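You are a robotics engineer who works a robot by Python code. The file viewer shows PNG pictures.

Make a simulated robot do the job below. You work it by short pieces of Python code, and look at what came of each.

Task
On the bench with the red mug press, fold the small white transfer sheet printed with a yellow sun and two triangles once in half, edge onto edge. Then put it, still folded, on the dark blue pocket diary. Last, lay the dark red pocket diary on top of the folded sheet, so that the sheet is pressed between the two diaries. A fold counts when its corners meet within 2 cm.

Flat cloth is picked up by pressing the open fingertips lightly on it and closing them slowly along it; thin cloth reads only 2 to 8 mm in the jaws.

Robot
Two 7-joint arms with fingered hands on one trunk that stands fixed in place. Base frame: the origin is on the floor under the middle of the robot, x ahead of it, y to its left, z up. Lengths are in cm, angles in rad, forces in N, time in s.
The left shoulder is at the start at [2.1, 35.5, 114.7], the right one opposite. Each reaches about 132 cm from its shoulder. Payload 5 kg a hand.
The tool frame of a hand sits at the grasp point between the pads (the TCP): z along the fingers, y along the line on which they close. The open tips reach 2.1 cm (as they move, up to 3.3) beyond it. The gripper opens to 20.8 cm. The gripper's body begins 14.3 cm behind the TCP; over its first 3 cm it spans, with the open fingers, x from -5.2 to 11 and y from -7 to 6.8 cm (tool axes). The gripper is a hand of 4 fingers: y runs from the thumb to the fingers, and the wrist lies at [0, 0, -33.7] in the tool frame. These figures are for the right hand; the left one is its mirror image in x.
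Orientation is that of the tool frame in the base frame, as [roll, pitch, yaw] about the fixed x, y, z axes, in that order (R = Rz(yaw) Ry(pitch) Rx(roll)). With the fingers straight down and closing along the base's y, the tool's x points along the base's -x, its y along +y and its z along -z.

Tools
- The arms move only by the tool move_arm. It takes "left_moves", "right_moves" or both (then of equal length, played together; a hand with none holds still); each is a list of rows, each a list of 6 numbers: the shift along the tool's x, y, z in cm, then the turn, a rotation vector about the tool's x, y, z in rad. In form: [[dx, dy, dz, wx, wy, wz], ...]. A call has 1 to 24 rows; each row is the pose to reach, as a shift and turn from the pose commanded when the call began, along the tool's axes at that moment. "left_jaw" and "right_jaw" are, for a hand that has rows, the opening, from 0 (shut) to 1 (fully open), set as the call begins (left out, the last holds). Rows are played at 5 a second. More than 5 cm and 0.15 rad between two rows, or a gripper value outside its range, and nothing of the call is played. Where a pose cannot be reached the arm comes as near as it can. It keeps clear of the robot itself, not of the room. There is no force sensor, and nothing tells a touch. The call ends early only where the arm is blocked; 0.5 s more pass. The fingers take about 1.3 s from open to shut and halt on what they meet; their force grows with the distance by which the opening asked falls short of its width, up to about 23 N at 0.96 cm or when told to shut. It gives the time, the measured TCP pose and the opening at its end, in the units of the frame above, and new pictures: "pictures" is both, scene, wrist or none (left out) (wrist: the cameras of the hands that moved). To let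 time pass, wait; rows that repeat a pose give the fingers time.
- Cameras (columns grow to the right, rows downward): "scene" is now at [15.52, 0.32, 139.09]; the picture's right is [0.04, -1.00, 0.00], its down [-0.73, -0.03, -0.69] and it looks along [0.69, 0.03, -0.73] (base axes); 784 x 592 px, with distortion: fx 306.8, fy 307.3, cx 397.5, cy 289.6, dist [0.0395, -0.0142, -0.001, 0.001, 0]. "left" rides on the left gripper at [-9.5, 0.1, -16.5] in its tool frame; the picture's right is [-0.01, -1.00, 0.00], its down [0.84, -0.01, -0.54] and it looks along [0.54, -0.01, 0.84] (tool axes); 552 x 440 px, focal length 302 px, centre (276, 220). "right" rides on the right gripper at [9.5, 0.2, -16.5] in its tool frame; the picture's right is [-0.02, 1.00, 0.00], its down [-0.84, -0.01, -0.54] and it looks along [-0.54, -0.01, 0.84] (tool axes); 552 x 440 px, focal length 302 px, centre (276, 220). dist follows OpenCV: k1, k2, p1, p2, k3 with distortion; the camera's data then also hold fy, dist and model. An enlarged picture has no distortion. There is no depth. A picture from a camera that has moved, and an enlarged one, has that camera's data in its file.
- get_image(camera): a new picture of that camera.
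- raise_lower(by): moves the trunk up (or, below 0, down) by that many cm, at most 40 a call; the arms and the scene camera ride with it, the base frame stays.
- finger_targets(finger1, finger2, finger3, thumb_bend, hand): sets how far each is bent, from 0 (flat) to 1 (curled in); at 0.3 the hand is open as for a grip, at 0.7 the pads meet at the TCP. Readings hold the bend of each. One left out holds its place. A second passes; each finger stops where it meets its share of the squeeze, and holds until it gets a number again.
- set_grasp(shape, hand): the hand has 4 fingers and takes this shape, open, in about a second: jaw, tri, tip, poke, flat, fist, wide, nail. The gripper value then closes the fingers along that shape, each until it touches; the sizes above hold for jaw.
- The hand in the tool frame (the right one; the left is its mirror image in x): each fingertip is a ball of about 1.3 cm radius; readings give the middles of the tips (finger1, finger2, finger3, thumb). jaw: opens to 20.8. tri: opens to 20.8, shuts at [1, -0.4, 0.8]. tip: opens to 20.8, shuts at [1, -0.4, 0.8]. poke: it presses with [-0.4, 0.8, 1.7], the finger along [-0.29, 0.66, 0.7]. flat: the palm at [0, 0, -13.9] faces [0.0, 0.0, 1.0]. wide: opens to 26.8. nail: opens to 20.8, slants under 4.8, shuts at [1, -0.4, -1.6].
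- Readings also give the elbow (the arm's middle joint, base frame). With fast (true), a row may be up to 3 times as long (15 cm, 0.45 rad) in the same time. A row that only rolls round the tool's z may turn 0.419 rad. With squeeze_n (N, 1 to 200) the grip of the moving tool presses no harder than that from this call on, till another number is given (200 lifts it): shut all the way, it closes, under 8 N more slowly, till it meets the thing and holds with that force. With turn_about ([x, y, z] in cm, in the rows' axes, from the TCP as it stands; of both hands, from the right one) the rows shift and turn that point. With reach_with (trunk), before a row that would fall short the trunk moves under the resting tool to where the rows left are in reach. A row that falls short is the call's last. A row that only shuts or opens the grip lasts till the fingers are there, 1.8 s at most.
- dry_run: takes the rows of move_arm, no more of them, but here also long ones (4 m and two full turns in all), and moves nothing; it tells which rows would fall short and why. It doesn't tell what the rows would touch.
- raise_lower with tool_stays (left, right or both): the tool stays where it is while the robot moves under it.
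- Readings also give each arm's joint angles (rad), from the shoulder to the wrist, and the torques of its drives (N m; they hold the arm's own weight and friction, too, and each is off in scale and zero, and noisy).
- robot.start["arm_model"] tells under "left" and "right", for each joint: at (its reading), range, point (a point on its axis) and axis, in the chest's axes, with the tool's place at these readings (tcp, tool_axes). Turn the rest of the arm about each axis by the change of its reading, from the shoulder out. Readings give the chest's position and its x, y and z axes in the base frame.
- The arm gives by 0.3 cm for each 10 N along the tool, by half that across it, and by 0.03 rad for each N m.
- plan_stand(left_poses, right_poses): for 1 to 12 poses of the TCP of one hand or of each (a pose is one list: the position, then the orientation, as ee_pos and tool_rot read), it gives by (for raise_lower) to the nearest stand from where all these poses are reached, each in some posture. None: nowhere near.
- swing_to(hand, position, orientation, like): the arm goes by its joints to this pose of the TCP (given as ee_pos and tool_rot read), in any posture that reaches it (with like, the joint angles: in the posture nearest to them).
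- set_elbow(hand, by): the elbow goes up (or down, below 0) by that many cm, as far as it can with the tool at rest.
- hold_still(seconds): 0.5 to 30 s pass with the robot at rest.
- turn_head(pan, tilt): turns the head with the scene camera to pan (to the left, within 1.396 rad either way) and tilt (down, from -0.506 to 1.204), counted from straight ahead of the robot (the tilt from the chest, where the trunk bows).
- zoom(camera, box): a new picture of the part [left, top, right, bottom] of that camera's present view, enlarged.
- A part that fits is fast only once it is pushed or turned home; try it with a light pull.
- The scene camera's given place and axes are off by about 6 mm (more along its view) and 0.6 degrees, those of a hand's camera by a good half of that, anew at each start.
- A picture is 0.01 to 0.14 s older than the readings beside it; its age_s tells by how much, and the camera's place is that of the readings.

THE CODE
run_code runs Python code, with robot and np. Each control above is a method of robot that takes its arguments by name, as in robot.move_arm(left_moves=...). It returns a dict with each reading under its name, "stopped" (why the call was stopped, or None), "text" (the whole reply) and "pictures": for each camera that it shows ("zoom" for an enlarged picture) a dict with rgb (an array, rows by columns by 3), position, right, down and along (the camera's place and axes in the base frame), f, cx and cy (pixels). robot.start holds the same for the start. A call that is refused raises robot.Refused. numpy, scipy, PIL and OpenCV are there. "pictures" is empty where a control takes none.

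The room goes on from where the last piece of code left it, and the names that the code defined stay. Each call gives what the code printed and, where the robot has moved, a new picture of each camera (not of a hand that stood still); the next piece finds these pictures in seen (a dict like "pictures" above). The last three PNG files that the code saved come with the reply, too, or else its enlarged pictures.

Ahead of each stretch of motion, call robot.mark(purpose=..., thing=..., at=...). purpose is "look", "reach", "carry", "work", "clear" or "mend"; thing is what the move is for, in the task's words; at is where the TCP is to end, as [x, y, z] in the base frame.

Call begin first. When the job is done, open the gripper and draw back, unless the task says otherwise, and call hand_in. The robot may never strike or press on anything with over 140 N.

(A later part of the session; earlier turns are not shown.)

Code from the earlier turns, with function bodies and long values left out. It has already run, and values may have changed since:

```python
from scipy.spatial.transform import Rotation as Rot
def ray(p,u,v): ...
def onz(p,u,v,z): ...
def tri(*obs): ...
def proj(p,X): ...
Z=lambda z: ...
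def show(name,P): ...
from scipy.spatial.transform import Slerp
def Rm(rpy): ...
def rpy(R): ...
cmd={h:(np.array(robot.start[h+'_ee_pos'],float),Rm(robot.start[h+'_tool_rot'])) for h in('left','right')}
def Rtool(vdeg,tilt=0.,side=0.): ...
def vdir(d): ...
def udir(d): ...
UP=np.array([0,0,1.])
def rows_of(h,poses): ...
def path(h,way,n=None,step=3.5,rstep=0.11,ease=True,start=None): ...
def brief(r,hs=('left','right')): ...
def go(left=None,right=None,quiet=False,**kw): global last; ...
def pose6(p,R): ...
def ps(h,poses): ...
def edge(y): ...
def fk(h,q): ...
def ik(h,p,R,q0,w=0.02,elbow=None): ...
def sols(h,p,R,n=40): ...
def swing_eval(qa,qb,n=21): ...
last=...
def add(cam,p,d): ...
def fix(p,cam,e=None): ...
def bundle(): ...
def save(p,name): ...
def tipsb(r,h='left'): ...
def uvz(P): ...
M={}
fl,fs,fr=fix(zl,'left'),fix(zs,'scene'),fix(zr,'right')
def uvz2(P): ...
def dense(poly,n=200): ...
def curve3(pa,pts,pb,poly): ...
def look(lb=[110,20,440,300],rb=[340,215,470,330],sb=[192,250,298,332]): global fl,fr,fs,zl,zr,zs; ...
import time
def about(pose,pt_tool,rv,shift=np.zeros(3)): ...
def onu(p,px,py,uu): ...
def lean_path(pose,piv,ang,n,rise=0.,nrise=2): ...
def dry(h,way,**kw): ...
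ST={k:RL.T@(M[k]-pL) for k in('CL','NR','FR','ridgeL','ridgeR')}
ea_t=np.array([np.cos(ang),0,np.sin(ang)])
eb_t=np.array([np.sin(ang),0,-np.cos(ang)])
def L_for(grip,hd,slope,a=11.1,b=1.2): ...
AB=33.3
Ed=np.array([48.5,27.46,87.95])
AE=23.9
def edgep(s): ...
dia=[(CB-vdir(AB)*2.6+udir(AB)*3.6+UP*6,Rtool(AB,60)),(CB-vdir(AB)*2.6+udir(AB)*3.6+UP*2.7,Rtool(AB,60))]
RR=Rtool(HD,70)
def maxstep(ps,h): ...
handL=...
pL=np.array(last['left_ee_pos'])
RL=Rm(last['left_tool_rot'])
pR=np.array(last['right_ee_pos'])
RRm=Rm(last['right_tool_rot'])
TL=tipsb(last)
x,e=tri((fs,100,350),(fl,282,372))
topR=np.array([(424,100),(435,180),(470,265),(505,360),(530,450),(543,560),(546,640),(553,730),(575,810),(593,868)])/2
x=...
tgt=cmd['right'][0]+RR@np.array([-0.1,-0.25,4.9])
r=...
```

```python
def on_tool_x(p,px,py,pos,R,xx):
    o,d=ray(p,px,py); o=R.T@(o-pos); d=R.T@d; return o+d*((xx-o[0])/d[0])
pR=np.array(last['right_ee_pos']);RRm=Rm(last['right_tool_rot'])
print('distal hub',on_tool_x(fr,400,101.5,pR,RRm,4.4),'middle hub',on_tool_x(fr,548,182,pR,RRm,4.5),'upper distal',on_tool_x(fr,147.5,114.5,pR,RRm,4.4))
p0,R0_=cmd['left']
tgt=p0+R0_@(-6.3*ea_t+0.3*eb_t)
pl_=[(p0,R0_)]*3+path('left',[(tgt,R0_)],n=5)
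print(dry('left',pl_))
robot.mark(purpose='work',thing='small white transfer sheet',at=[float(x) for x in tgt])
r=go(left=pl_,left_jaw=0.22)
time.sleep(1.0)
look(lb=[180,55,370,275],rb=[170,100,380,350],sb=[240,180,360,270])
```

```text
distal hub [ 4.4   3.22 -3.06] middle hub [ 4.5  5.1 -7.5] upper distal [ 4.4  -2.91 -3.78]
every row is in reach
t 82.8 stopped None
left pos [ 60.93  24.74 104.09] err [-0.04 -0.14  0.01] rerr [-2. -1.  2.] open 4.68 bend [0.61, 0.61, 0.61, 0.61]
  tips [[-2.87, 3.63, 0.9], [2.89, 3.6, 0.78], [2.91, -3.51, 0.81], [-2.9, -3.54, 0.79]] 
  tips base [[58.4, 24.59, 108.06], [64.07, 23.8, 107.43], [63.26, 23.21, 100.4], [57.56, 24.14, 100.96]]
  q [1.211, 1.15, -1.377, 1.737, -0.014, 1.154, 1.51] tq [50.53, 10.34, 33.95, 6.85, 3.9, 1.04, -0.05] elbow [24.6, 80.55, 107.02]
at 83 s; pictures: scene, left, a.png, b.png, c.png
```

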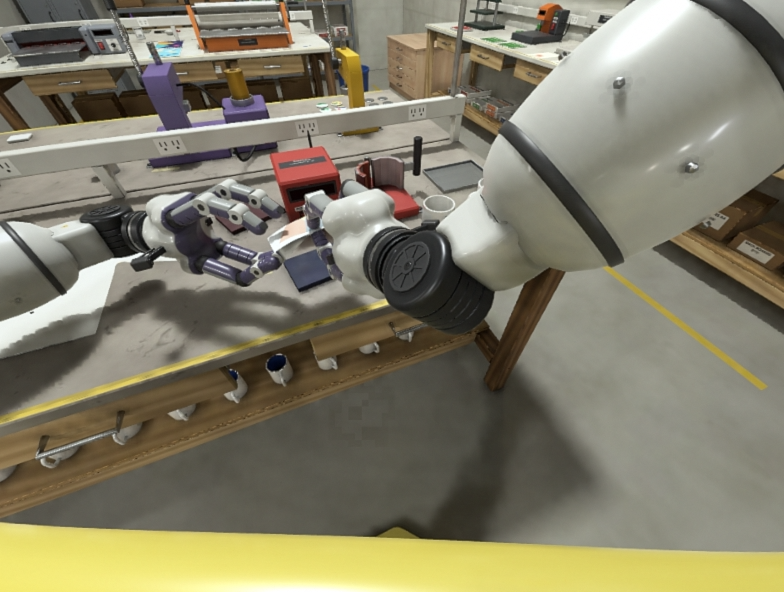

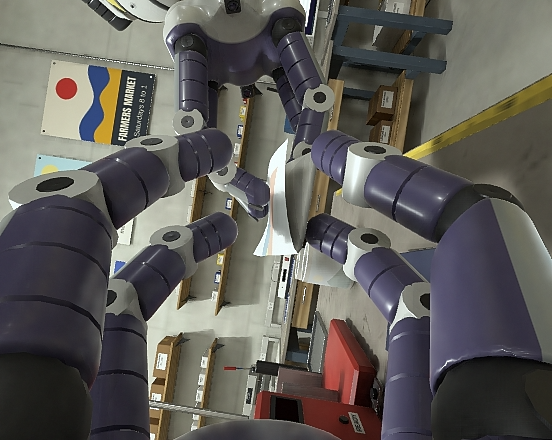

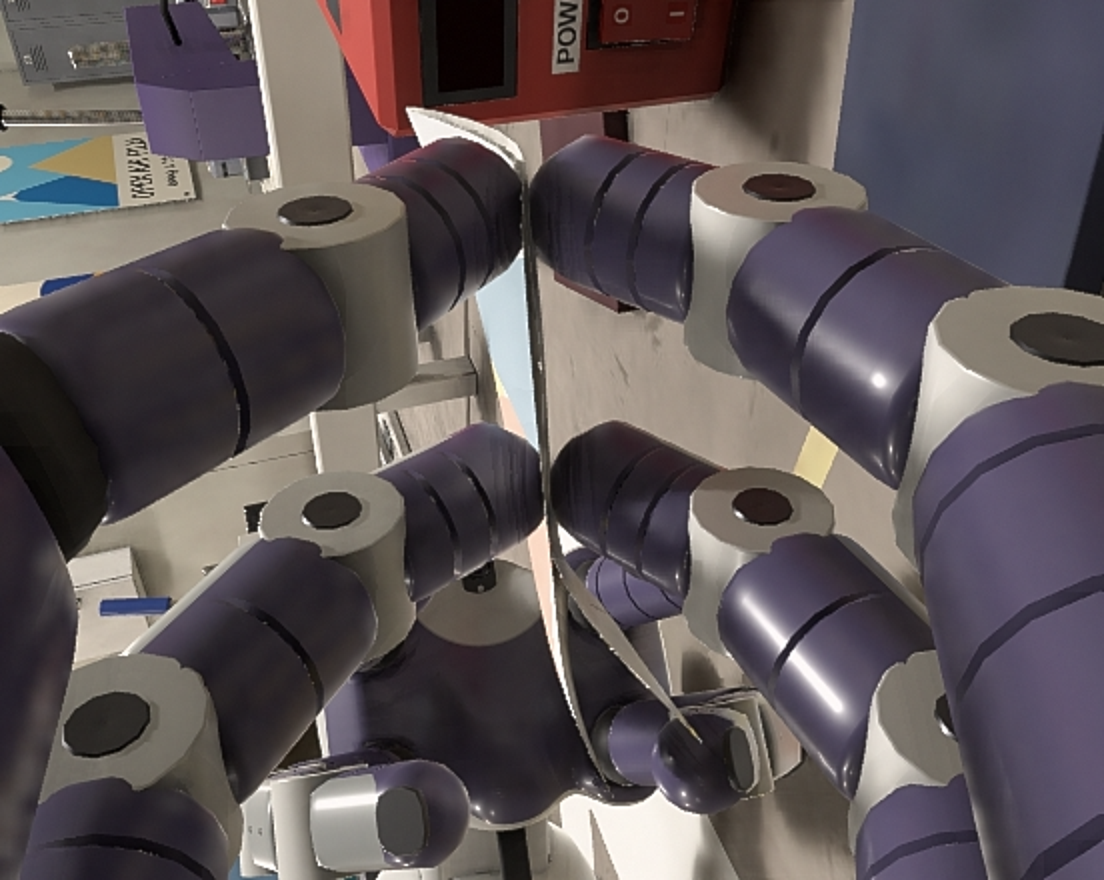

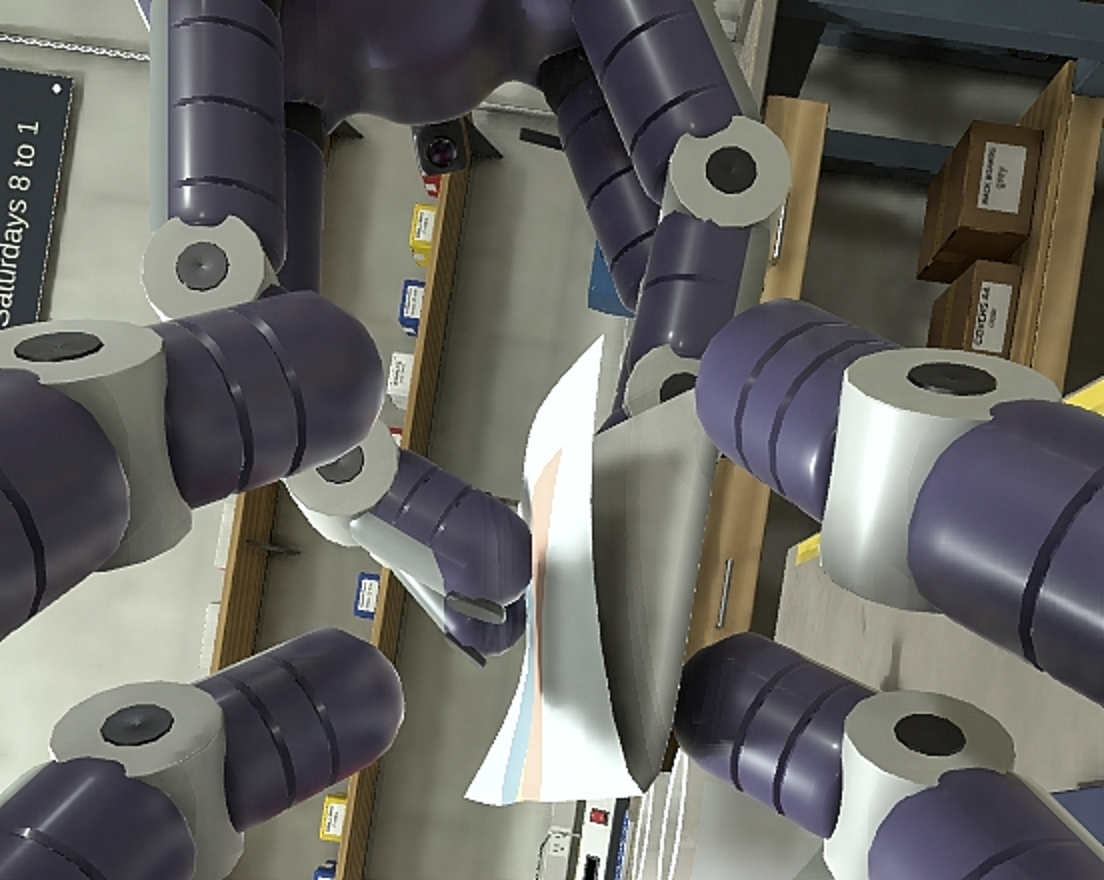

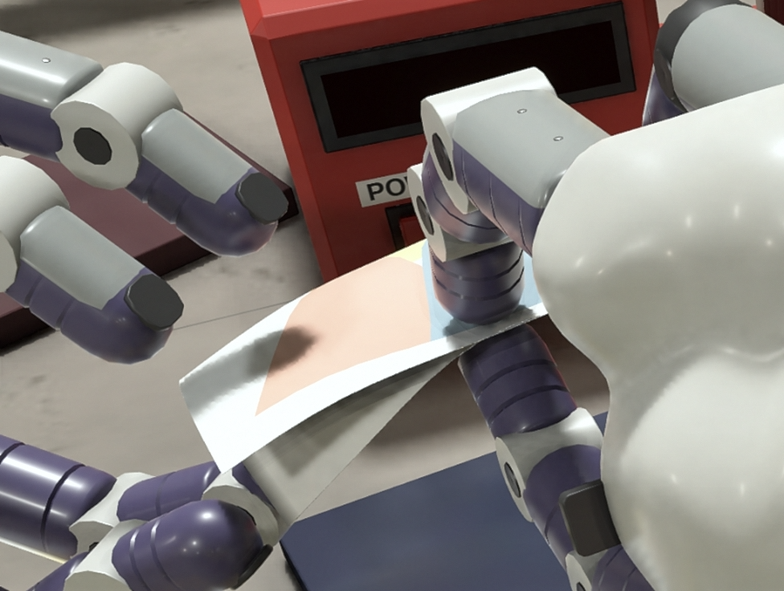

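```python
pL=np.array(last['left_ee_pos']);RL=Rm(last['left_tool_rot'])
def inL(x): w=RL.T@(x-pL); return np.array([w@ea_t,w@eb_t,w[1]])
for n,o in dict(ridgeL=[(fs,179,381),(fl,322,396.5)],NL=[(fs,222,473),(fl,302,167),(fr,305,394)],FL=[(fs,280,539),(fr,349,369)]).items():
    x,e=tri(*o); M[n]=x; print(n,x,'a,b,y in L',inL(x),e)
print('gap',np.linalg.norm(M['NL']-M['FL']))
for t in tipsb(last): print(inL(t))
rl=np.array([(644,793),(600,798),(540,801),(505,805),(465,798)])/2
for x in curve3(fs,[(230,343),(300,298),(370,262),(420,242)],fl,rl): print('ridge',inL(x))
```

```text
ridgeL [ 63.43  26.65 102.  ] a,b,y in L [-0.24  3.4  -1.63] [0.04, 0.04]
NL [ 57.37  23.06 103.71] a,b,y in L [-0.53 -3.81 -0.91] [0.05, 0.1, 0.15]
FL [ 57.7   22.25 101.38] a,b,y in L [ 0.32 -3.64 -3.25] [0.28, 0.28]
gap 2.488619867387407
[-1.24 -2.74  3.63]
[2.51 1.63 3.6 ]
[ 2.54  1.63 -3.51]
[-1.34 -2.69 -3.54]
ridge [ 1.49  3.39 -0.92]
ridge [ 3.82  3.32 -0.19]
ridge [6.09 3.27 0.27]
ridge [7.69 3.22 0.43]
at 83 s; pictures: none, as the robot has not moved
```

```python
robot.mark(purpose='work',thing='small white transfer sheet',at=[float(x) for x in cmd['left'][0]])
r=robot.finger_targets(finger2=0.8,finger3=0.8,hand='left'); last=r; brief(r,['left'])
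time.sleep(1.0)
look(lb=[180,55,370,275],rb=[170,100,380,350],sb=[240,180,360,270])
```

```text
t 84.4 stopped None
left pos [ 60.88  24.78 104.07] err [-0.09 -0.1  -0.01] rerr [-4. -3.  2.] open 5.71 bend [0.61, 0.71, 0.71, 0.61]
  tips [[-2.87, 3.63, 0.9], [2.95, 1.33, 0.04], [2.94, -1.27, 0.05], [-2.9, -3.54, 0.79]] 
  tips base [[58.35, 24.64, 108.04], [63.92, 24.38, 105.09], [63.61, 24.16, 102.52], [57.5, 24.18, 100.94]]
  q [1.211, 1.15, -1.377, 1.735, -0.014, 1.157, 1.508] tq [50.93, 9.99, 32.12, 7.0, 4.09, 1.04, 0.0] elbow [24.74, 80.28, 106.84]
at 85 s; pictures: scene, left, a.png, b.png, c.png
```

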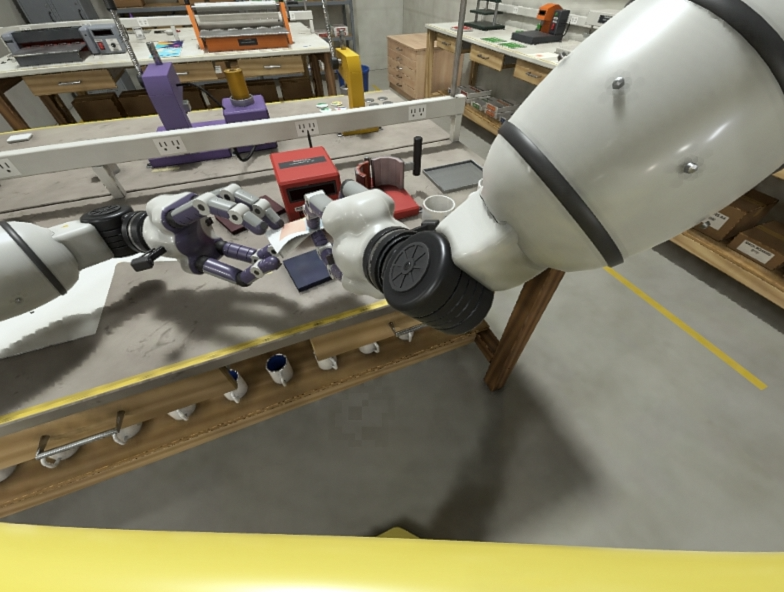

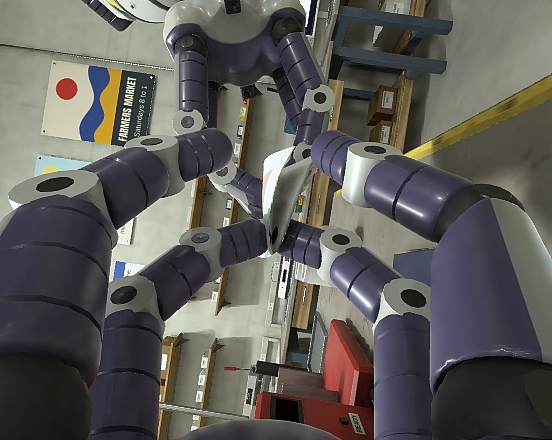

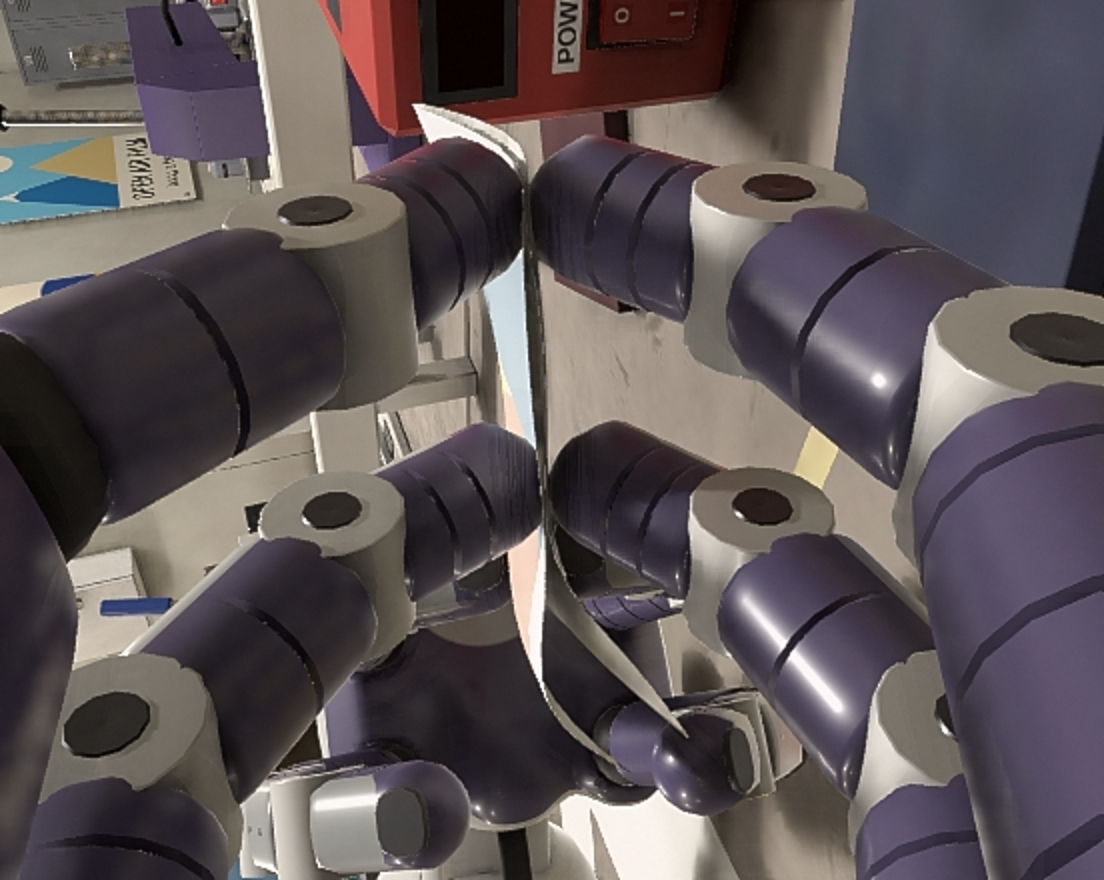

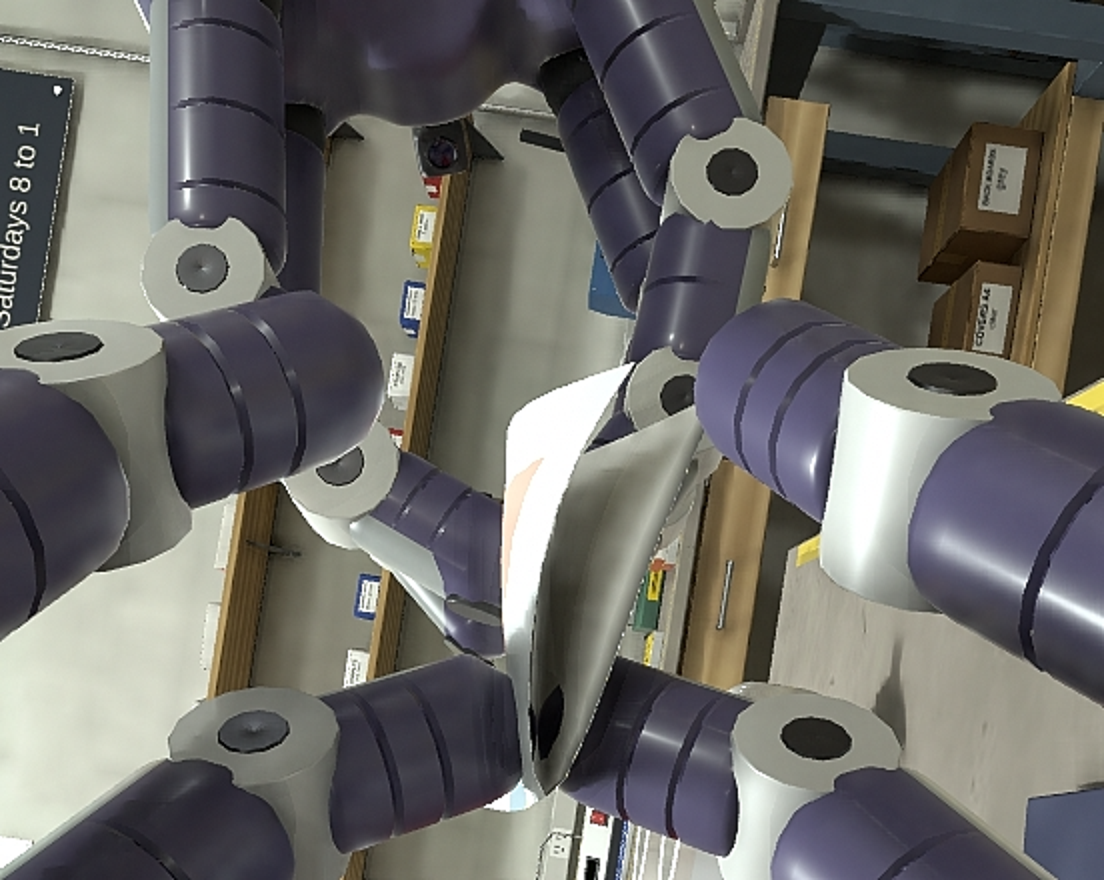

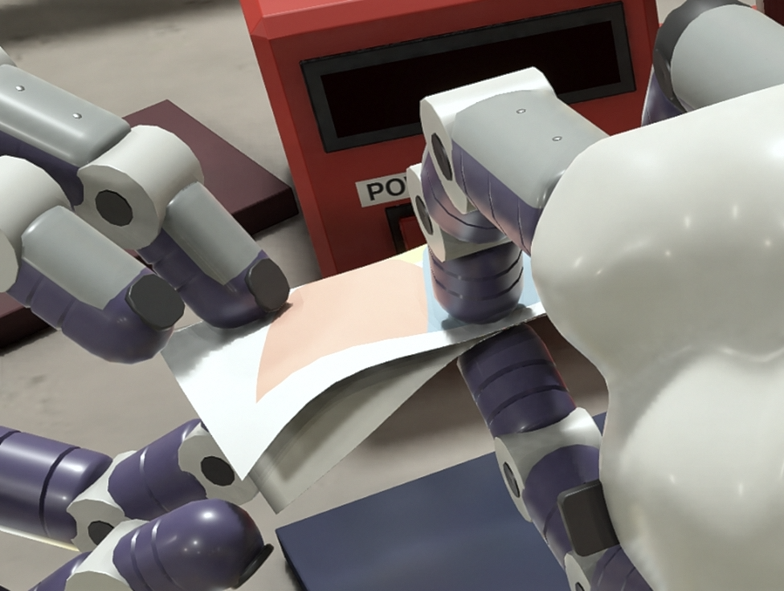

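```python
pR=np.array(last['right_ee_pos']);RRm=Rm(last['right_tool_rot'])
sheetR=np.array([[x,y,z] for x in(-11.5,-6,0,3.5) for y in(-1.5,2.5) for z in(-0.8,6.8)])
p0,R0_=cmd['left']
out=(p0-R0_[:,2]*5.5,R0_); Lh_=(np.array([58,35,104.]),Rtool(28,0,15))
midL=(np.array([60,33,106.]),Slerp([0,1],Rot.from_matrix([R0_,Lh_[1]]))(0.4).as_matrix())
pl_=[(p0,R0_)]*3+path('left',[out,midL,Lh_],n=19)
SB=18.; TB=68.
Rb=Rtool(AE,TB)
def R_pinch(P,R): return (P-R[:,2]*0.55,R)
Rpre=R_pinch(edgep(SB)-vdir(AE)*1.3+UP*4.5,Rb)
pr_=[cmd['right']]*8+path('right',[Rpre],n=14)
print(maxstep(pl_,'left'),maxstep(pr_,'right'))
for i in range(3,22,2):
    (a,Ra),(b,Rb_)=pl_[i],pr_[i]
    Sx=b+sheetR@Rb_.T; Tx=a+np.array([[x,y,0.8] for x in(-2.9,2.9) for y in(-4.9,4.9)])@Ra.T
    print(i,np.linalg.norm(Sx[:,None]-Tx[None],axis=2).min().round(1),(a+handL@Ra.T)[:,2].min().round(1),end=' | ')
d=robot.dry_run(left_moves=rows_of('left',pl_),right_moves=rows_of('right',pr_))['text']; print(d)
Rdn=R_pinch(edgep(SB)-vdir(AE)*1.3+UP*0.4,Rtool(AE,TB))
print(dry('right',pr_[8:]+[Rdn,R_pinch(edgep(SB)+UP*6,Rtool(AE,65))]+dia+[(dia[1][0],Rtool(AB,10))]))
```

```text
(np.float64(2.548599266234075), 0.13361964233185986) (np.float64(1.4813249377290756), 0.014890818290508444)
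3 3.0 92.9 | 5 2.9 92.5 | 7 4.6 97.2 | 9 5.6 99.8 | 11 7.1 102.4 | 13 9.9 104.6 | 15 12.5 106.9 | 17 13.2 108.9 | 19 13.8 110.0 | 21 14.1 110.3 | every row is in reach
left fingertips at the last pose, as now bent (base frame): [[53.6, 35.6, 102.4], [58.2, 32.0, 104.8], [60.5, 33.1, 104.8], [60.0, 39.0, 102.5]]
right fingertips at the last pose, as now bent (base frame): [[55.8, 7.8, 91.3], [53.3, 13.0, 91.0], [54.1, 13.4, 93.4], [56.6, 8.1, 93.6]]
every row is in reach
at 85 s; pictures: scene
```

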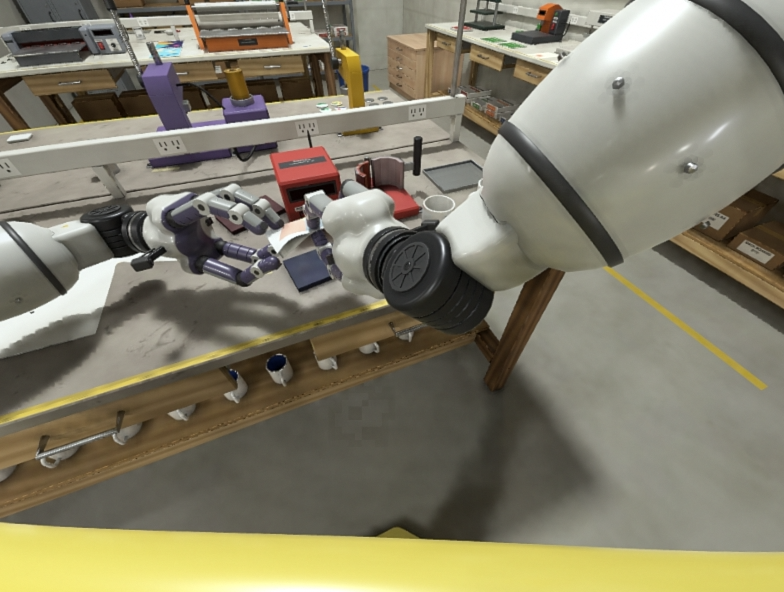

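```python
robot.mark(purpose='work',thing='small white transfer sheet',at=[float(x) for x in Rpre[0]])
r=go(left=pl_,right=pr_,left_jaw=0.3)
time.sleep(1.0)
```

```text
t 89.7 stopped None
left pos [ 58.13  35.03 103.97] err [ 0.13  0.03 -0.03] rerr [ 1.  1. -4.] open 6.26 bend [0.58, 0.58, 0.58, 0.58]
  tips [[-2.9, 4.34, 0.86], [2.9, 4.38, 0.88], [2.9, -4.49, 0.94], [-2.87, -4.45, 0.81]] 
  tips base [[53.09, 35.25, 102.38], [55.7, 30.29, 103.87], [63.53, 34.47, 103.82], [60.84, 39.39, 102.44]]
  q [1.82, 1.093, -1.388, 2.065, -1.257, 1.604, 1.522] tq [47.38, -9.19, 28.45, -3.4, -0.31, -0.77, -0.06] elbow [27.92, 79.07, 122.23]
right pos [54.2  10.16 92.56] err [ 0.06 -0.11 -0.1 ] rerr [ 3. -2. -1.] open 0.02 bend [0.7, 0.69, 0.7, 0.7]
  tips [[2.82, 1.09, 1.02], [-2.91, 1.29, 0.97], [-2.84, -1.0, 0.96], [2.97, -1.44, 1.02]] 
  tips base [[55.84, 7.8, 91.17], [53.4, 12.99, 91.0], [54.2, 13.27, 93.13], [56.76, 8.05, 93.52]]
  q [2.19, -0.138, -2.176, 2.423, -2.644, 1.499, 2.52] tq [41.81, 13.1, 7.56, -13.22, -2.38, 3.78, -0.05] elbow [44.25, -25.35, 142.05]
at 90 s; pictures: scene, right, left
```

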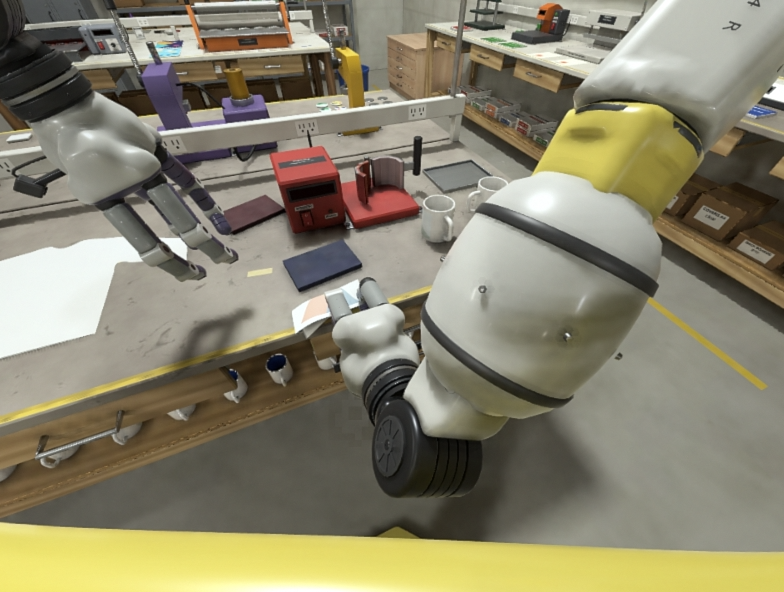

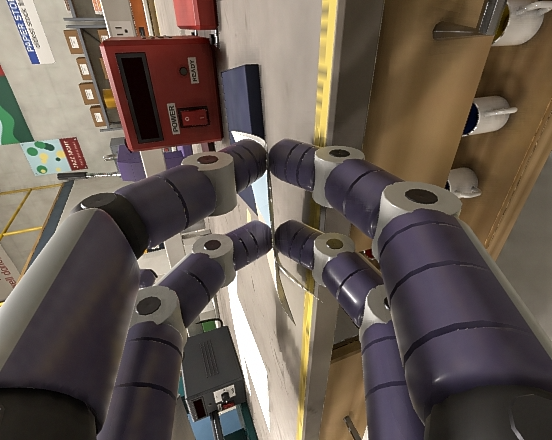

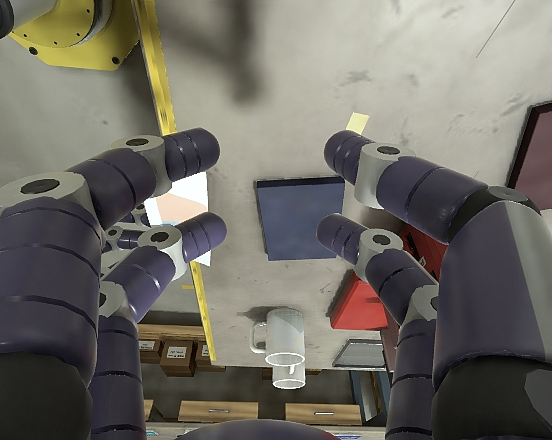

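```python
look(lb=[110,0,290,290],rb=[220,0,420,440],sb=[270,255,400,350])
Lf,Rf=fix(seen['left'],'left'),fix(seen['right'],'right')
def sv(P): return np.array([(P-Ed)@udir(AE),(P-Ed)@vdir(AE),P[2]-87.95])
print([sv(onz(Lf,*uv,87.95)) for uv in[(140,10),(161,110),(199,310),(210,358)]])
print([sv(onz(Rf,*uv,87.95)) for uv in[(338,10),(331,110),(311,350),(306,420)]])
print([sv(t) for t in tipsb(r,'right')])
```

```text
[array([-8.26,  0.34,  0.  ]), array([0.6, 0.4, 0. ]), array([47.16, -0.15,  0.  ]), array([78.57,  0.03,  0.  ])]
[array([28.47,  0.21,  0.  ]), array([23.24,  0.02,  0.  ]), array([-1.59, -0.19,  0.  ]), array([-16.5 ,  -0.53,   0.  ])]
[array([20.94, -1.25,  3.22]), array([15.22, -1.38,  3.05]), array([15.28, -0.54,  5.18]), array([21.09, -0.31,  5.57])]
at 92 s; pictures: a.png, b.png, c.png
```

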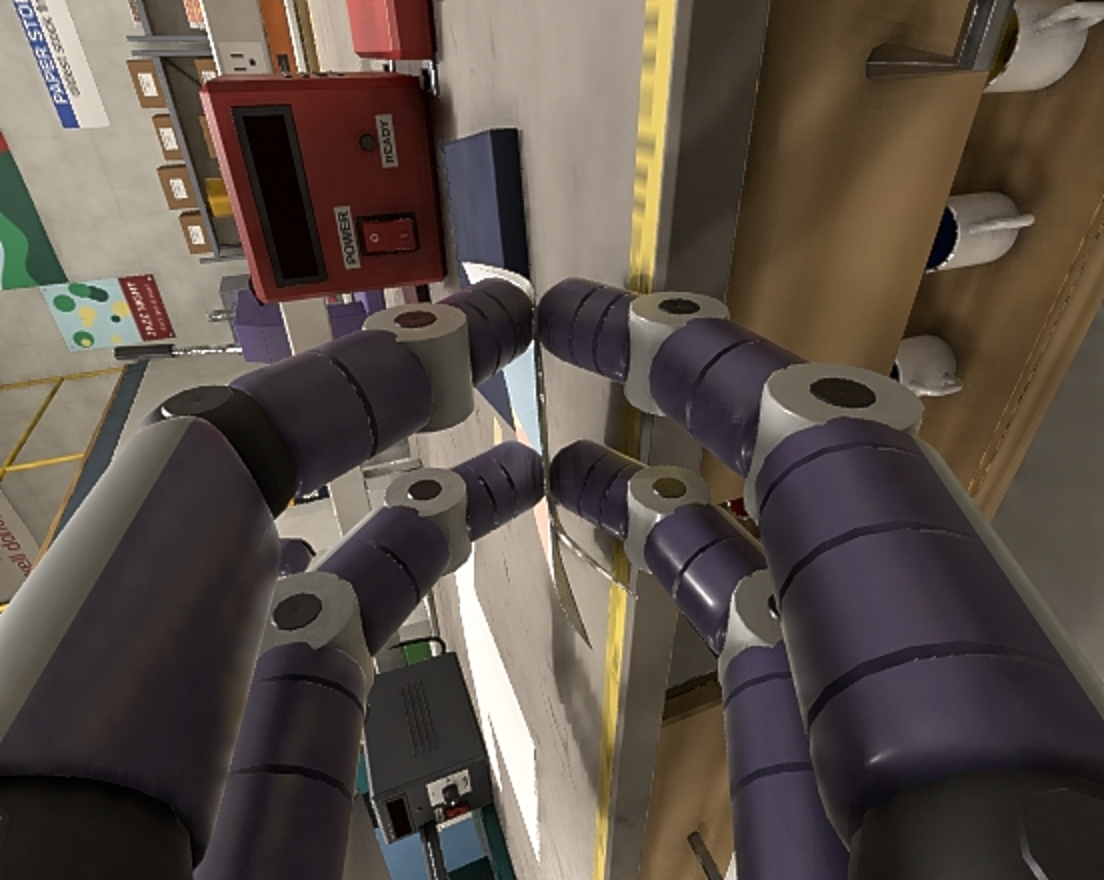

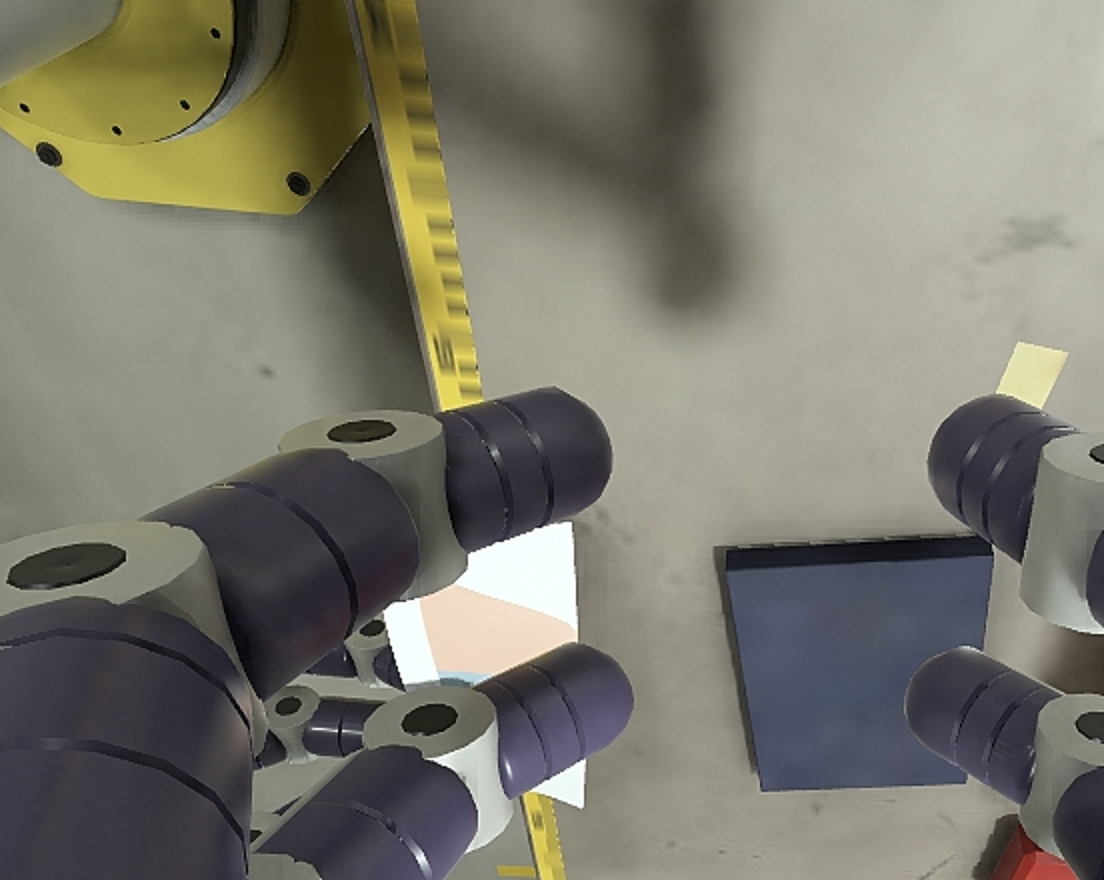

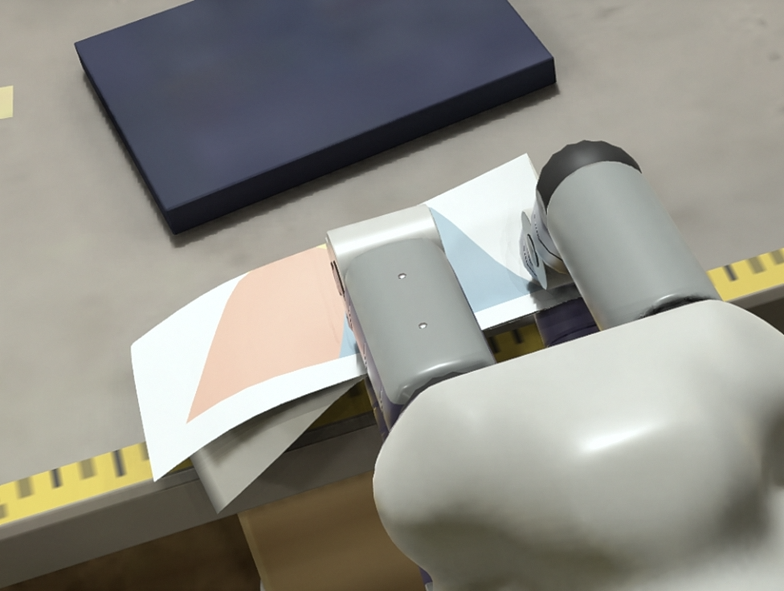

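```python
Rdn=(cmd['right'][0]-vdir(AE)*0.18-UP*3.95,cmd['right'][1])
robot.mark(purpose='work',thing='small white transfer sheet',at=[float(x) for x in Rdn[0]])
r=go(right=path('right',[Rdn],n=5))
print([sv(t) for t in tipsb(r,'right')])
time.sleep(0.7)
look(lb=[110,100,290,310],rb=[200,90,380,350],sb=[270,265,400,360])
```

```text
t 93.1 stopped None
right pos [53.52 10.07 89.12] err [-0.45 -0.13  0.41] rerr [ 12.   4. -11.] open 0.02 bend [0.71, 0.7, 0.7, 0.7]
  tips [[2.93, 0.65, 0.77], [-2.89, 1.26, 0.89], [-2.87, -1.21, 0.88], [2.98, -1.79, 0.99]] 
  tips base [[55.15, 7.58, 88.27], [52.69, 12.85, 87.59], [53.5, 13.21, 89.89], [56.16, 8.0, 90.46]]
  q [2.079, -0.154, -2.208, 2.409, -2.709, 1.588, 2.496] tq [36.12, 9.81, 2.49, -12.22, 0.25, 0.44, 0.1] elbow [46.74, -24.86, 136.89]
[array([20.87, -1.97,  0.32]), array([15.06, -2.09, -0.36]), array([15.05, -1.2 ,  1.94]), array([20.9 , -0.88,  2.51])]
at 93 s; pictures: scene, right, a.png, b.png, c.png
```

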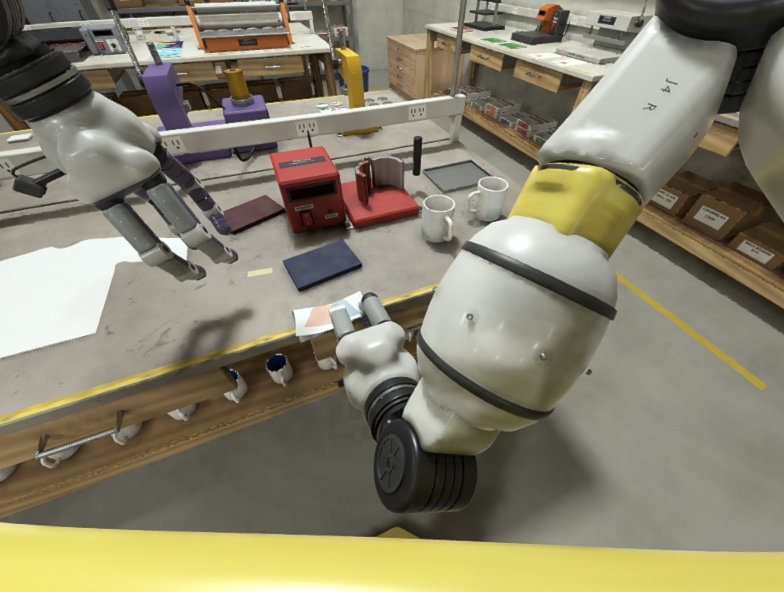

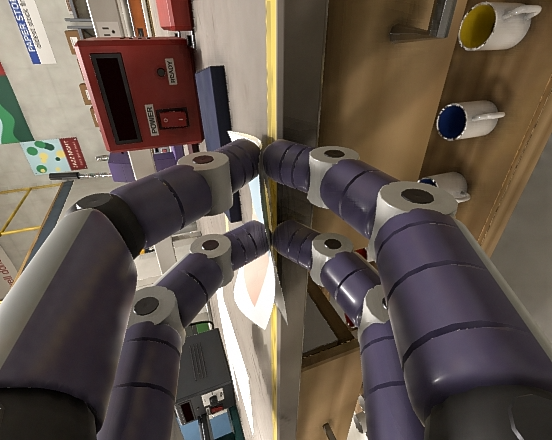

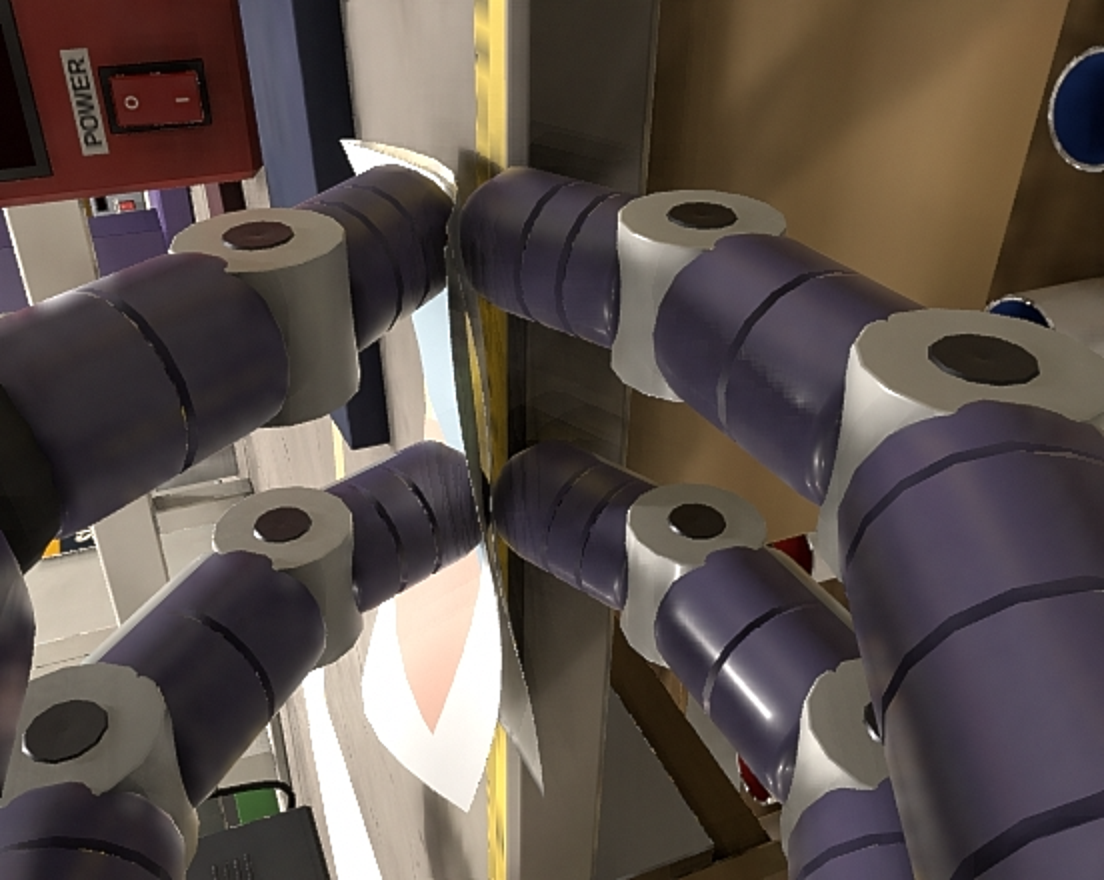

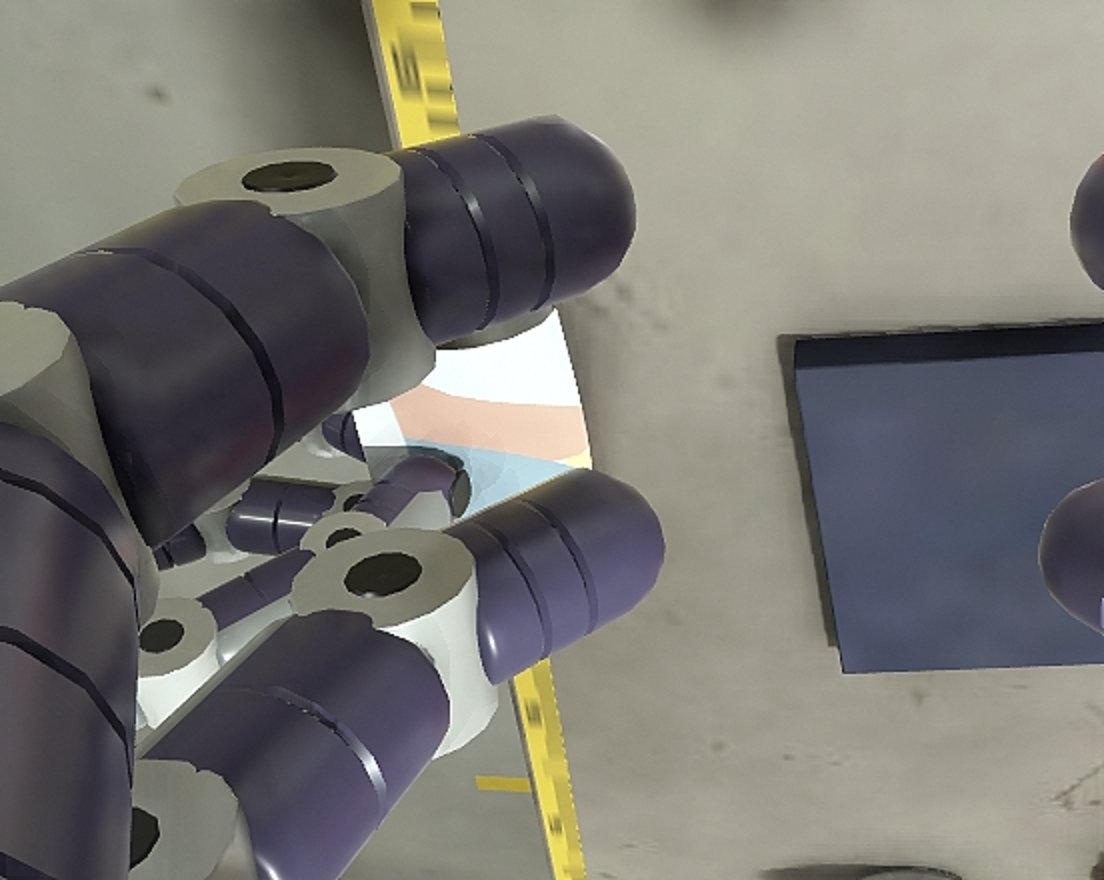

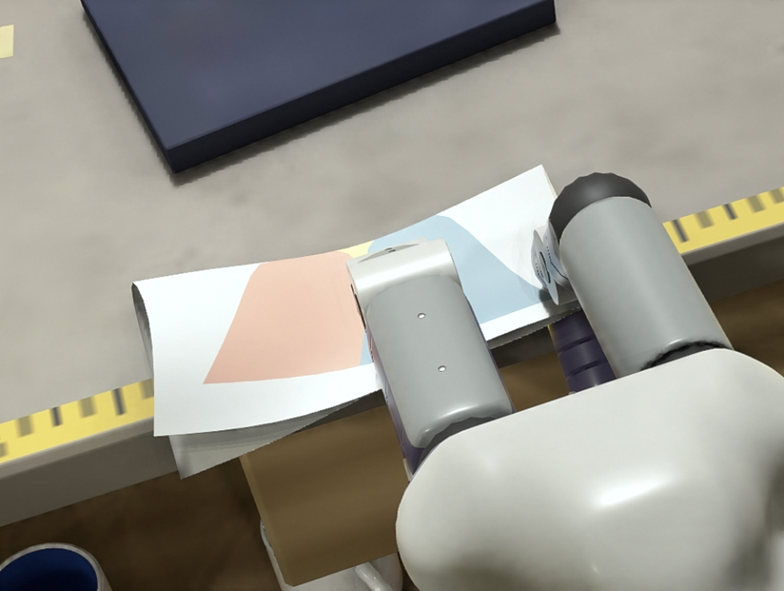

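```python
for n,o in dict(ridgeL=[(fs,133,283),(fl,278.5,154),(fr,181,352)],NL=[(fs,154,435),(fr,235,405)],FL=[(fs,181,477),(fr,271.5,395)],ridgeR=[(fs,543,165),(fr,170.5,70)]).items():
    x,e=tri(*o); M[n]=x; print(n,sv(x),e)
print('gap',np.linalg.norm(M['NL']-M['FL']))
print('edge by scene',[sv(onz(fs,*uv,87.95)) for uv in[(5,465),(150,424),(690,262),(780,232)]])
print('edge by left',[sv(onz(fl,a/2,b/2,87.95)) for a,b in[(361,5),(391,145),(510,690),(545,870)]])
print('edge by right',[sv(onz(fr,a/2,b/2,z)) for a,b in[(528,10),(527,140),(520,850)] for z in (87.95,87.75)])
```

```text
ridgeL [6.3  3.49 3.12] [0.91, 0.93, 1.22]
NL [ 6.69 -2.59  2.23] [0.11, 0.11]
FL [ 7.06 -3.04  0.43] [0.03, 0.03]
ridgeR [21.4   3.6   2.66] [0.09, 0.09]
gap 1.890617638897274
edge by scene [array([ 1.82, -0.06,  0.  ]), array([ 6.45, -0.2 ,  0.  ]), array([25.44, -0.38,  0.  ]), array([28.96, -0.28,  0.  ])]
edge by left [array([-0.47, -0.23,  0.  ]), array([ 3.41, -0.23,  0.  ]), array([29.24, -0.14,  0.  ]), array([45.64, -0.3 ,  0.  ])]
edge by right [array([24.4 , -0.46,  0.  ]), array([24.32,  0.02, -0.2 ]), array([22.15, -0.49,  0.  ]), array([22.  , -0.01, -0.2 ]), array([ 1.39, -0.66,  0.  ]), array([ 0.67, -0.18, -0.2 ])]
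at 93 s; pictures: none, as the robot has not moved
```

```python
x,e=tri((fs,133,283),(fl,278.5,154)); print(sv(x),e)
rl=np.array([(557,308),(572,360),(585,420),(591,468)])/2
for x in curve3(fs,[(200,272),(260,261),(345,251)],fl,rl): print('ridge',sv(x))
rs_=[(133,283),(260,261),(345,251),(440,212),(543,165)]
for x in curve3(fr,np.array([(363,690),(375,610),(385,590),(412,320),(395,470)])/2,fs,rs_): print('ridge R/S',sv(x))
```

```text
[7.03 4.2  1.99] [0.08, 0.08]
ridge [9.26 4.32 1.55]
ridge [11.27  4.37  1.18]
ridge [14.15  4.3   0.53]
ridge R/S [7.09 2.11 3.86]
ridge R/S [8.33 3.3  2.84]
ridge R/S [8.65 3.64 2.43]
ridge R/S [16.57  4.14  1.1 ]
ridge R/S [12.86  3.26  2.  ]
at 93 s; pictures: none, as the robot has not moved
```

```python
Rb=cmd['right'][1]
tgt=cmd['right'][0]-Rb[:,1]*1.0-vdir(AE)*0.3+UP*0.1
robot.mark(purpose='clear',thing='small white transfer sheet',at=[float(x) for x in tgt])
first=(cmd['right'][0]-vdir(AE)*0.42+UP*0.25,Rb)
r=go(right=[first]+path('right',[(tgt,Rb)],n=4,start=first),right_jaw=0.24)
print([sv(t) for t in tipsb(r,'right')])
time.sleep(1.5)
look(lb=[110,100,290,310],rb=[180,90,380,350],sb=[270,265,400,360])
```

```text
t 94.8 stopped None
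right pos [54.17 10.23 89.8 ] err [0.13 0.   0.07] rerr [-1. -0. -3.] open 5.13 bend [0.61, 0.6, 0.6, 0.6]
  tips [[2.94, 3.81, 0.86], [-2.93, 3.82, 0.72], [-2.88, -3.79, 0.76], [2.96, -3.8, 0.81]] 
  tips base [[54.79, 7.28, 85.95], [52.28, 12.58, 85.98], [54.94, 13.74, 93.02], [57.36, 8.42, 93.03]]
  q [2.089, -0.131, -2.192, 2.407, -2.698, 1.559, 2.48] tq [42.17, 10.95, 7.88, -10.75, -2.67, 3.81, -0.05] elbow [46.83, -25.73, 137.5]
[array([21.  , -2.43, -2.  ]), array([15.13, -2.57, -1.97]), array([15.16,  0.33,  5.07]), array([21.  ,  0.39,  5.08])]
at 95 s; pictures: scene, right, a.png, b.png, c.png
```

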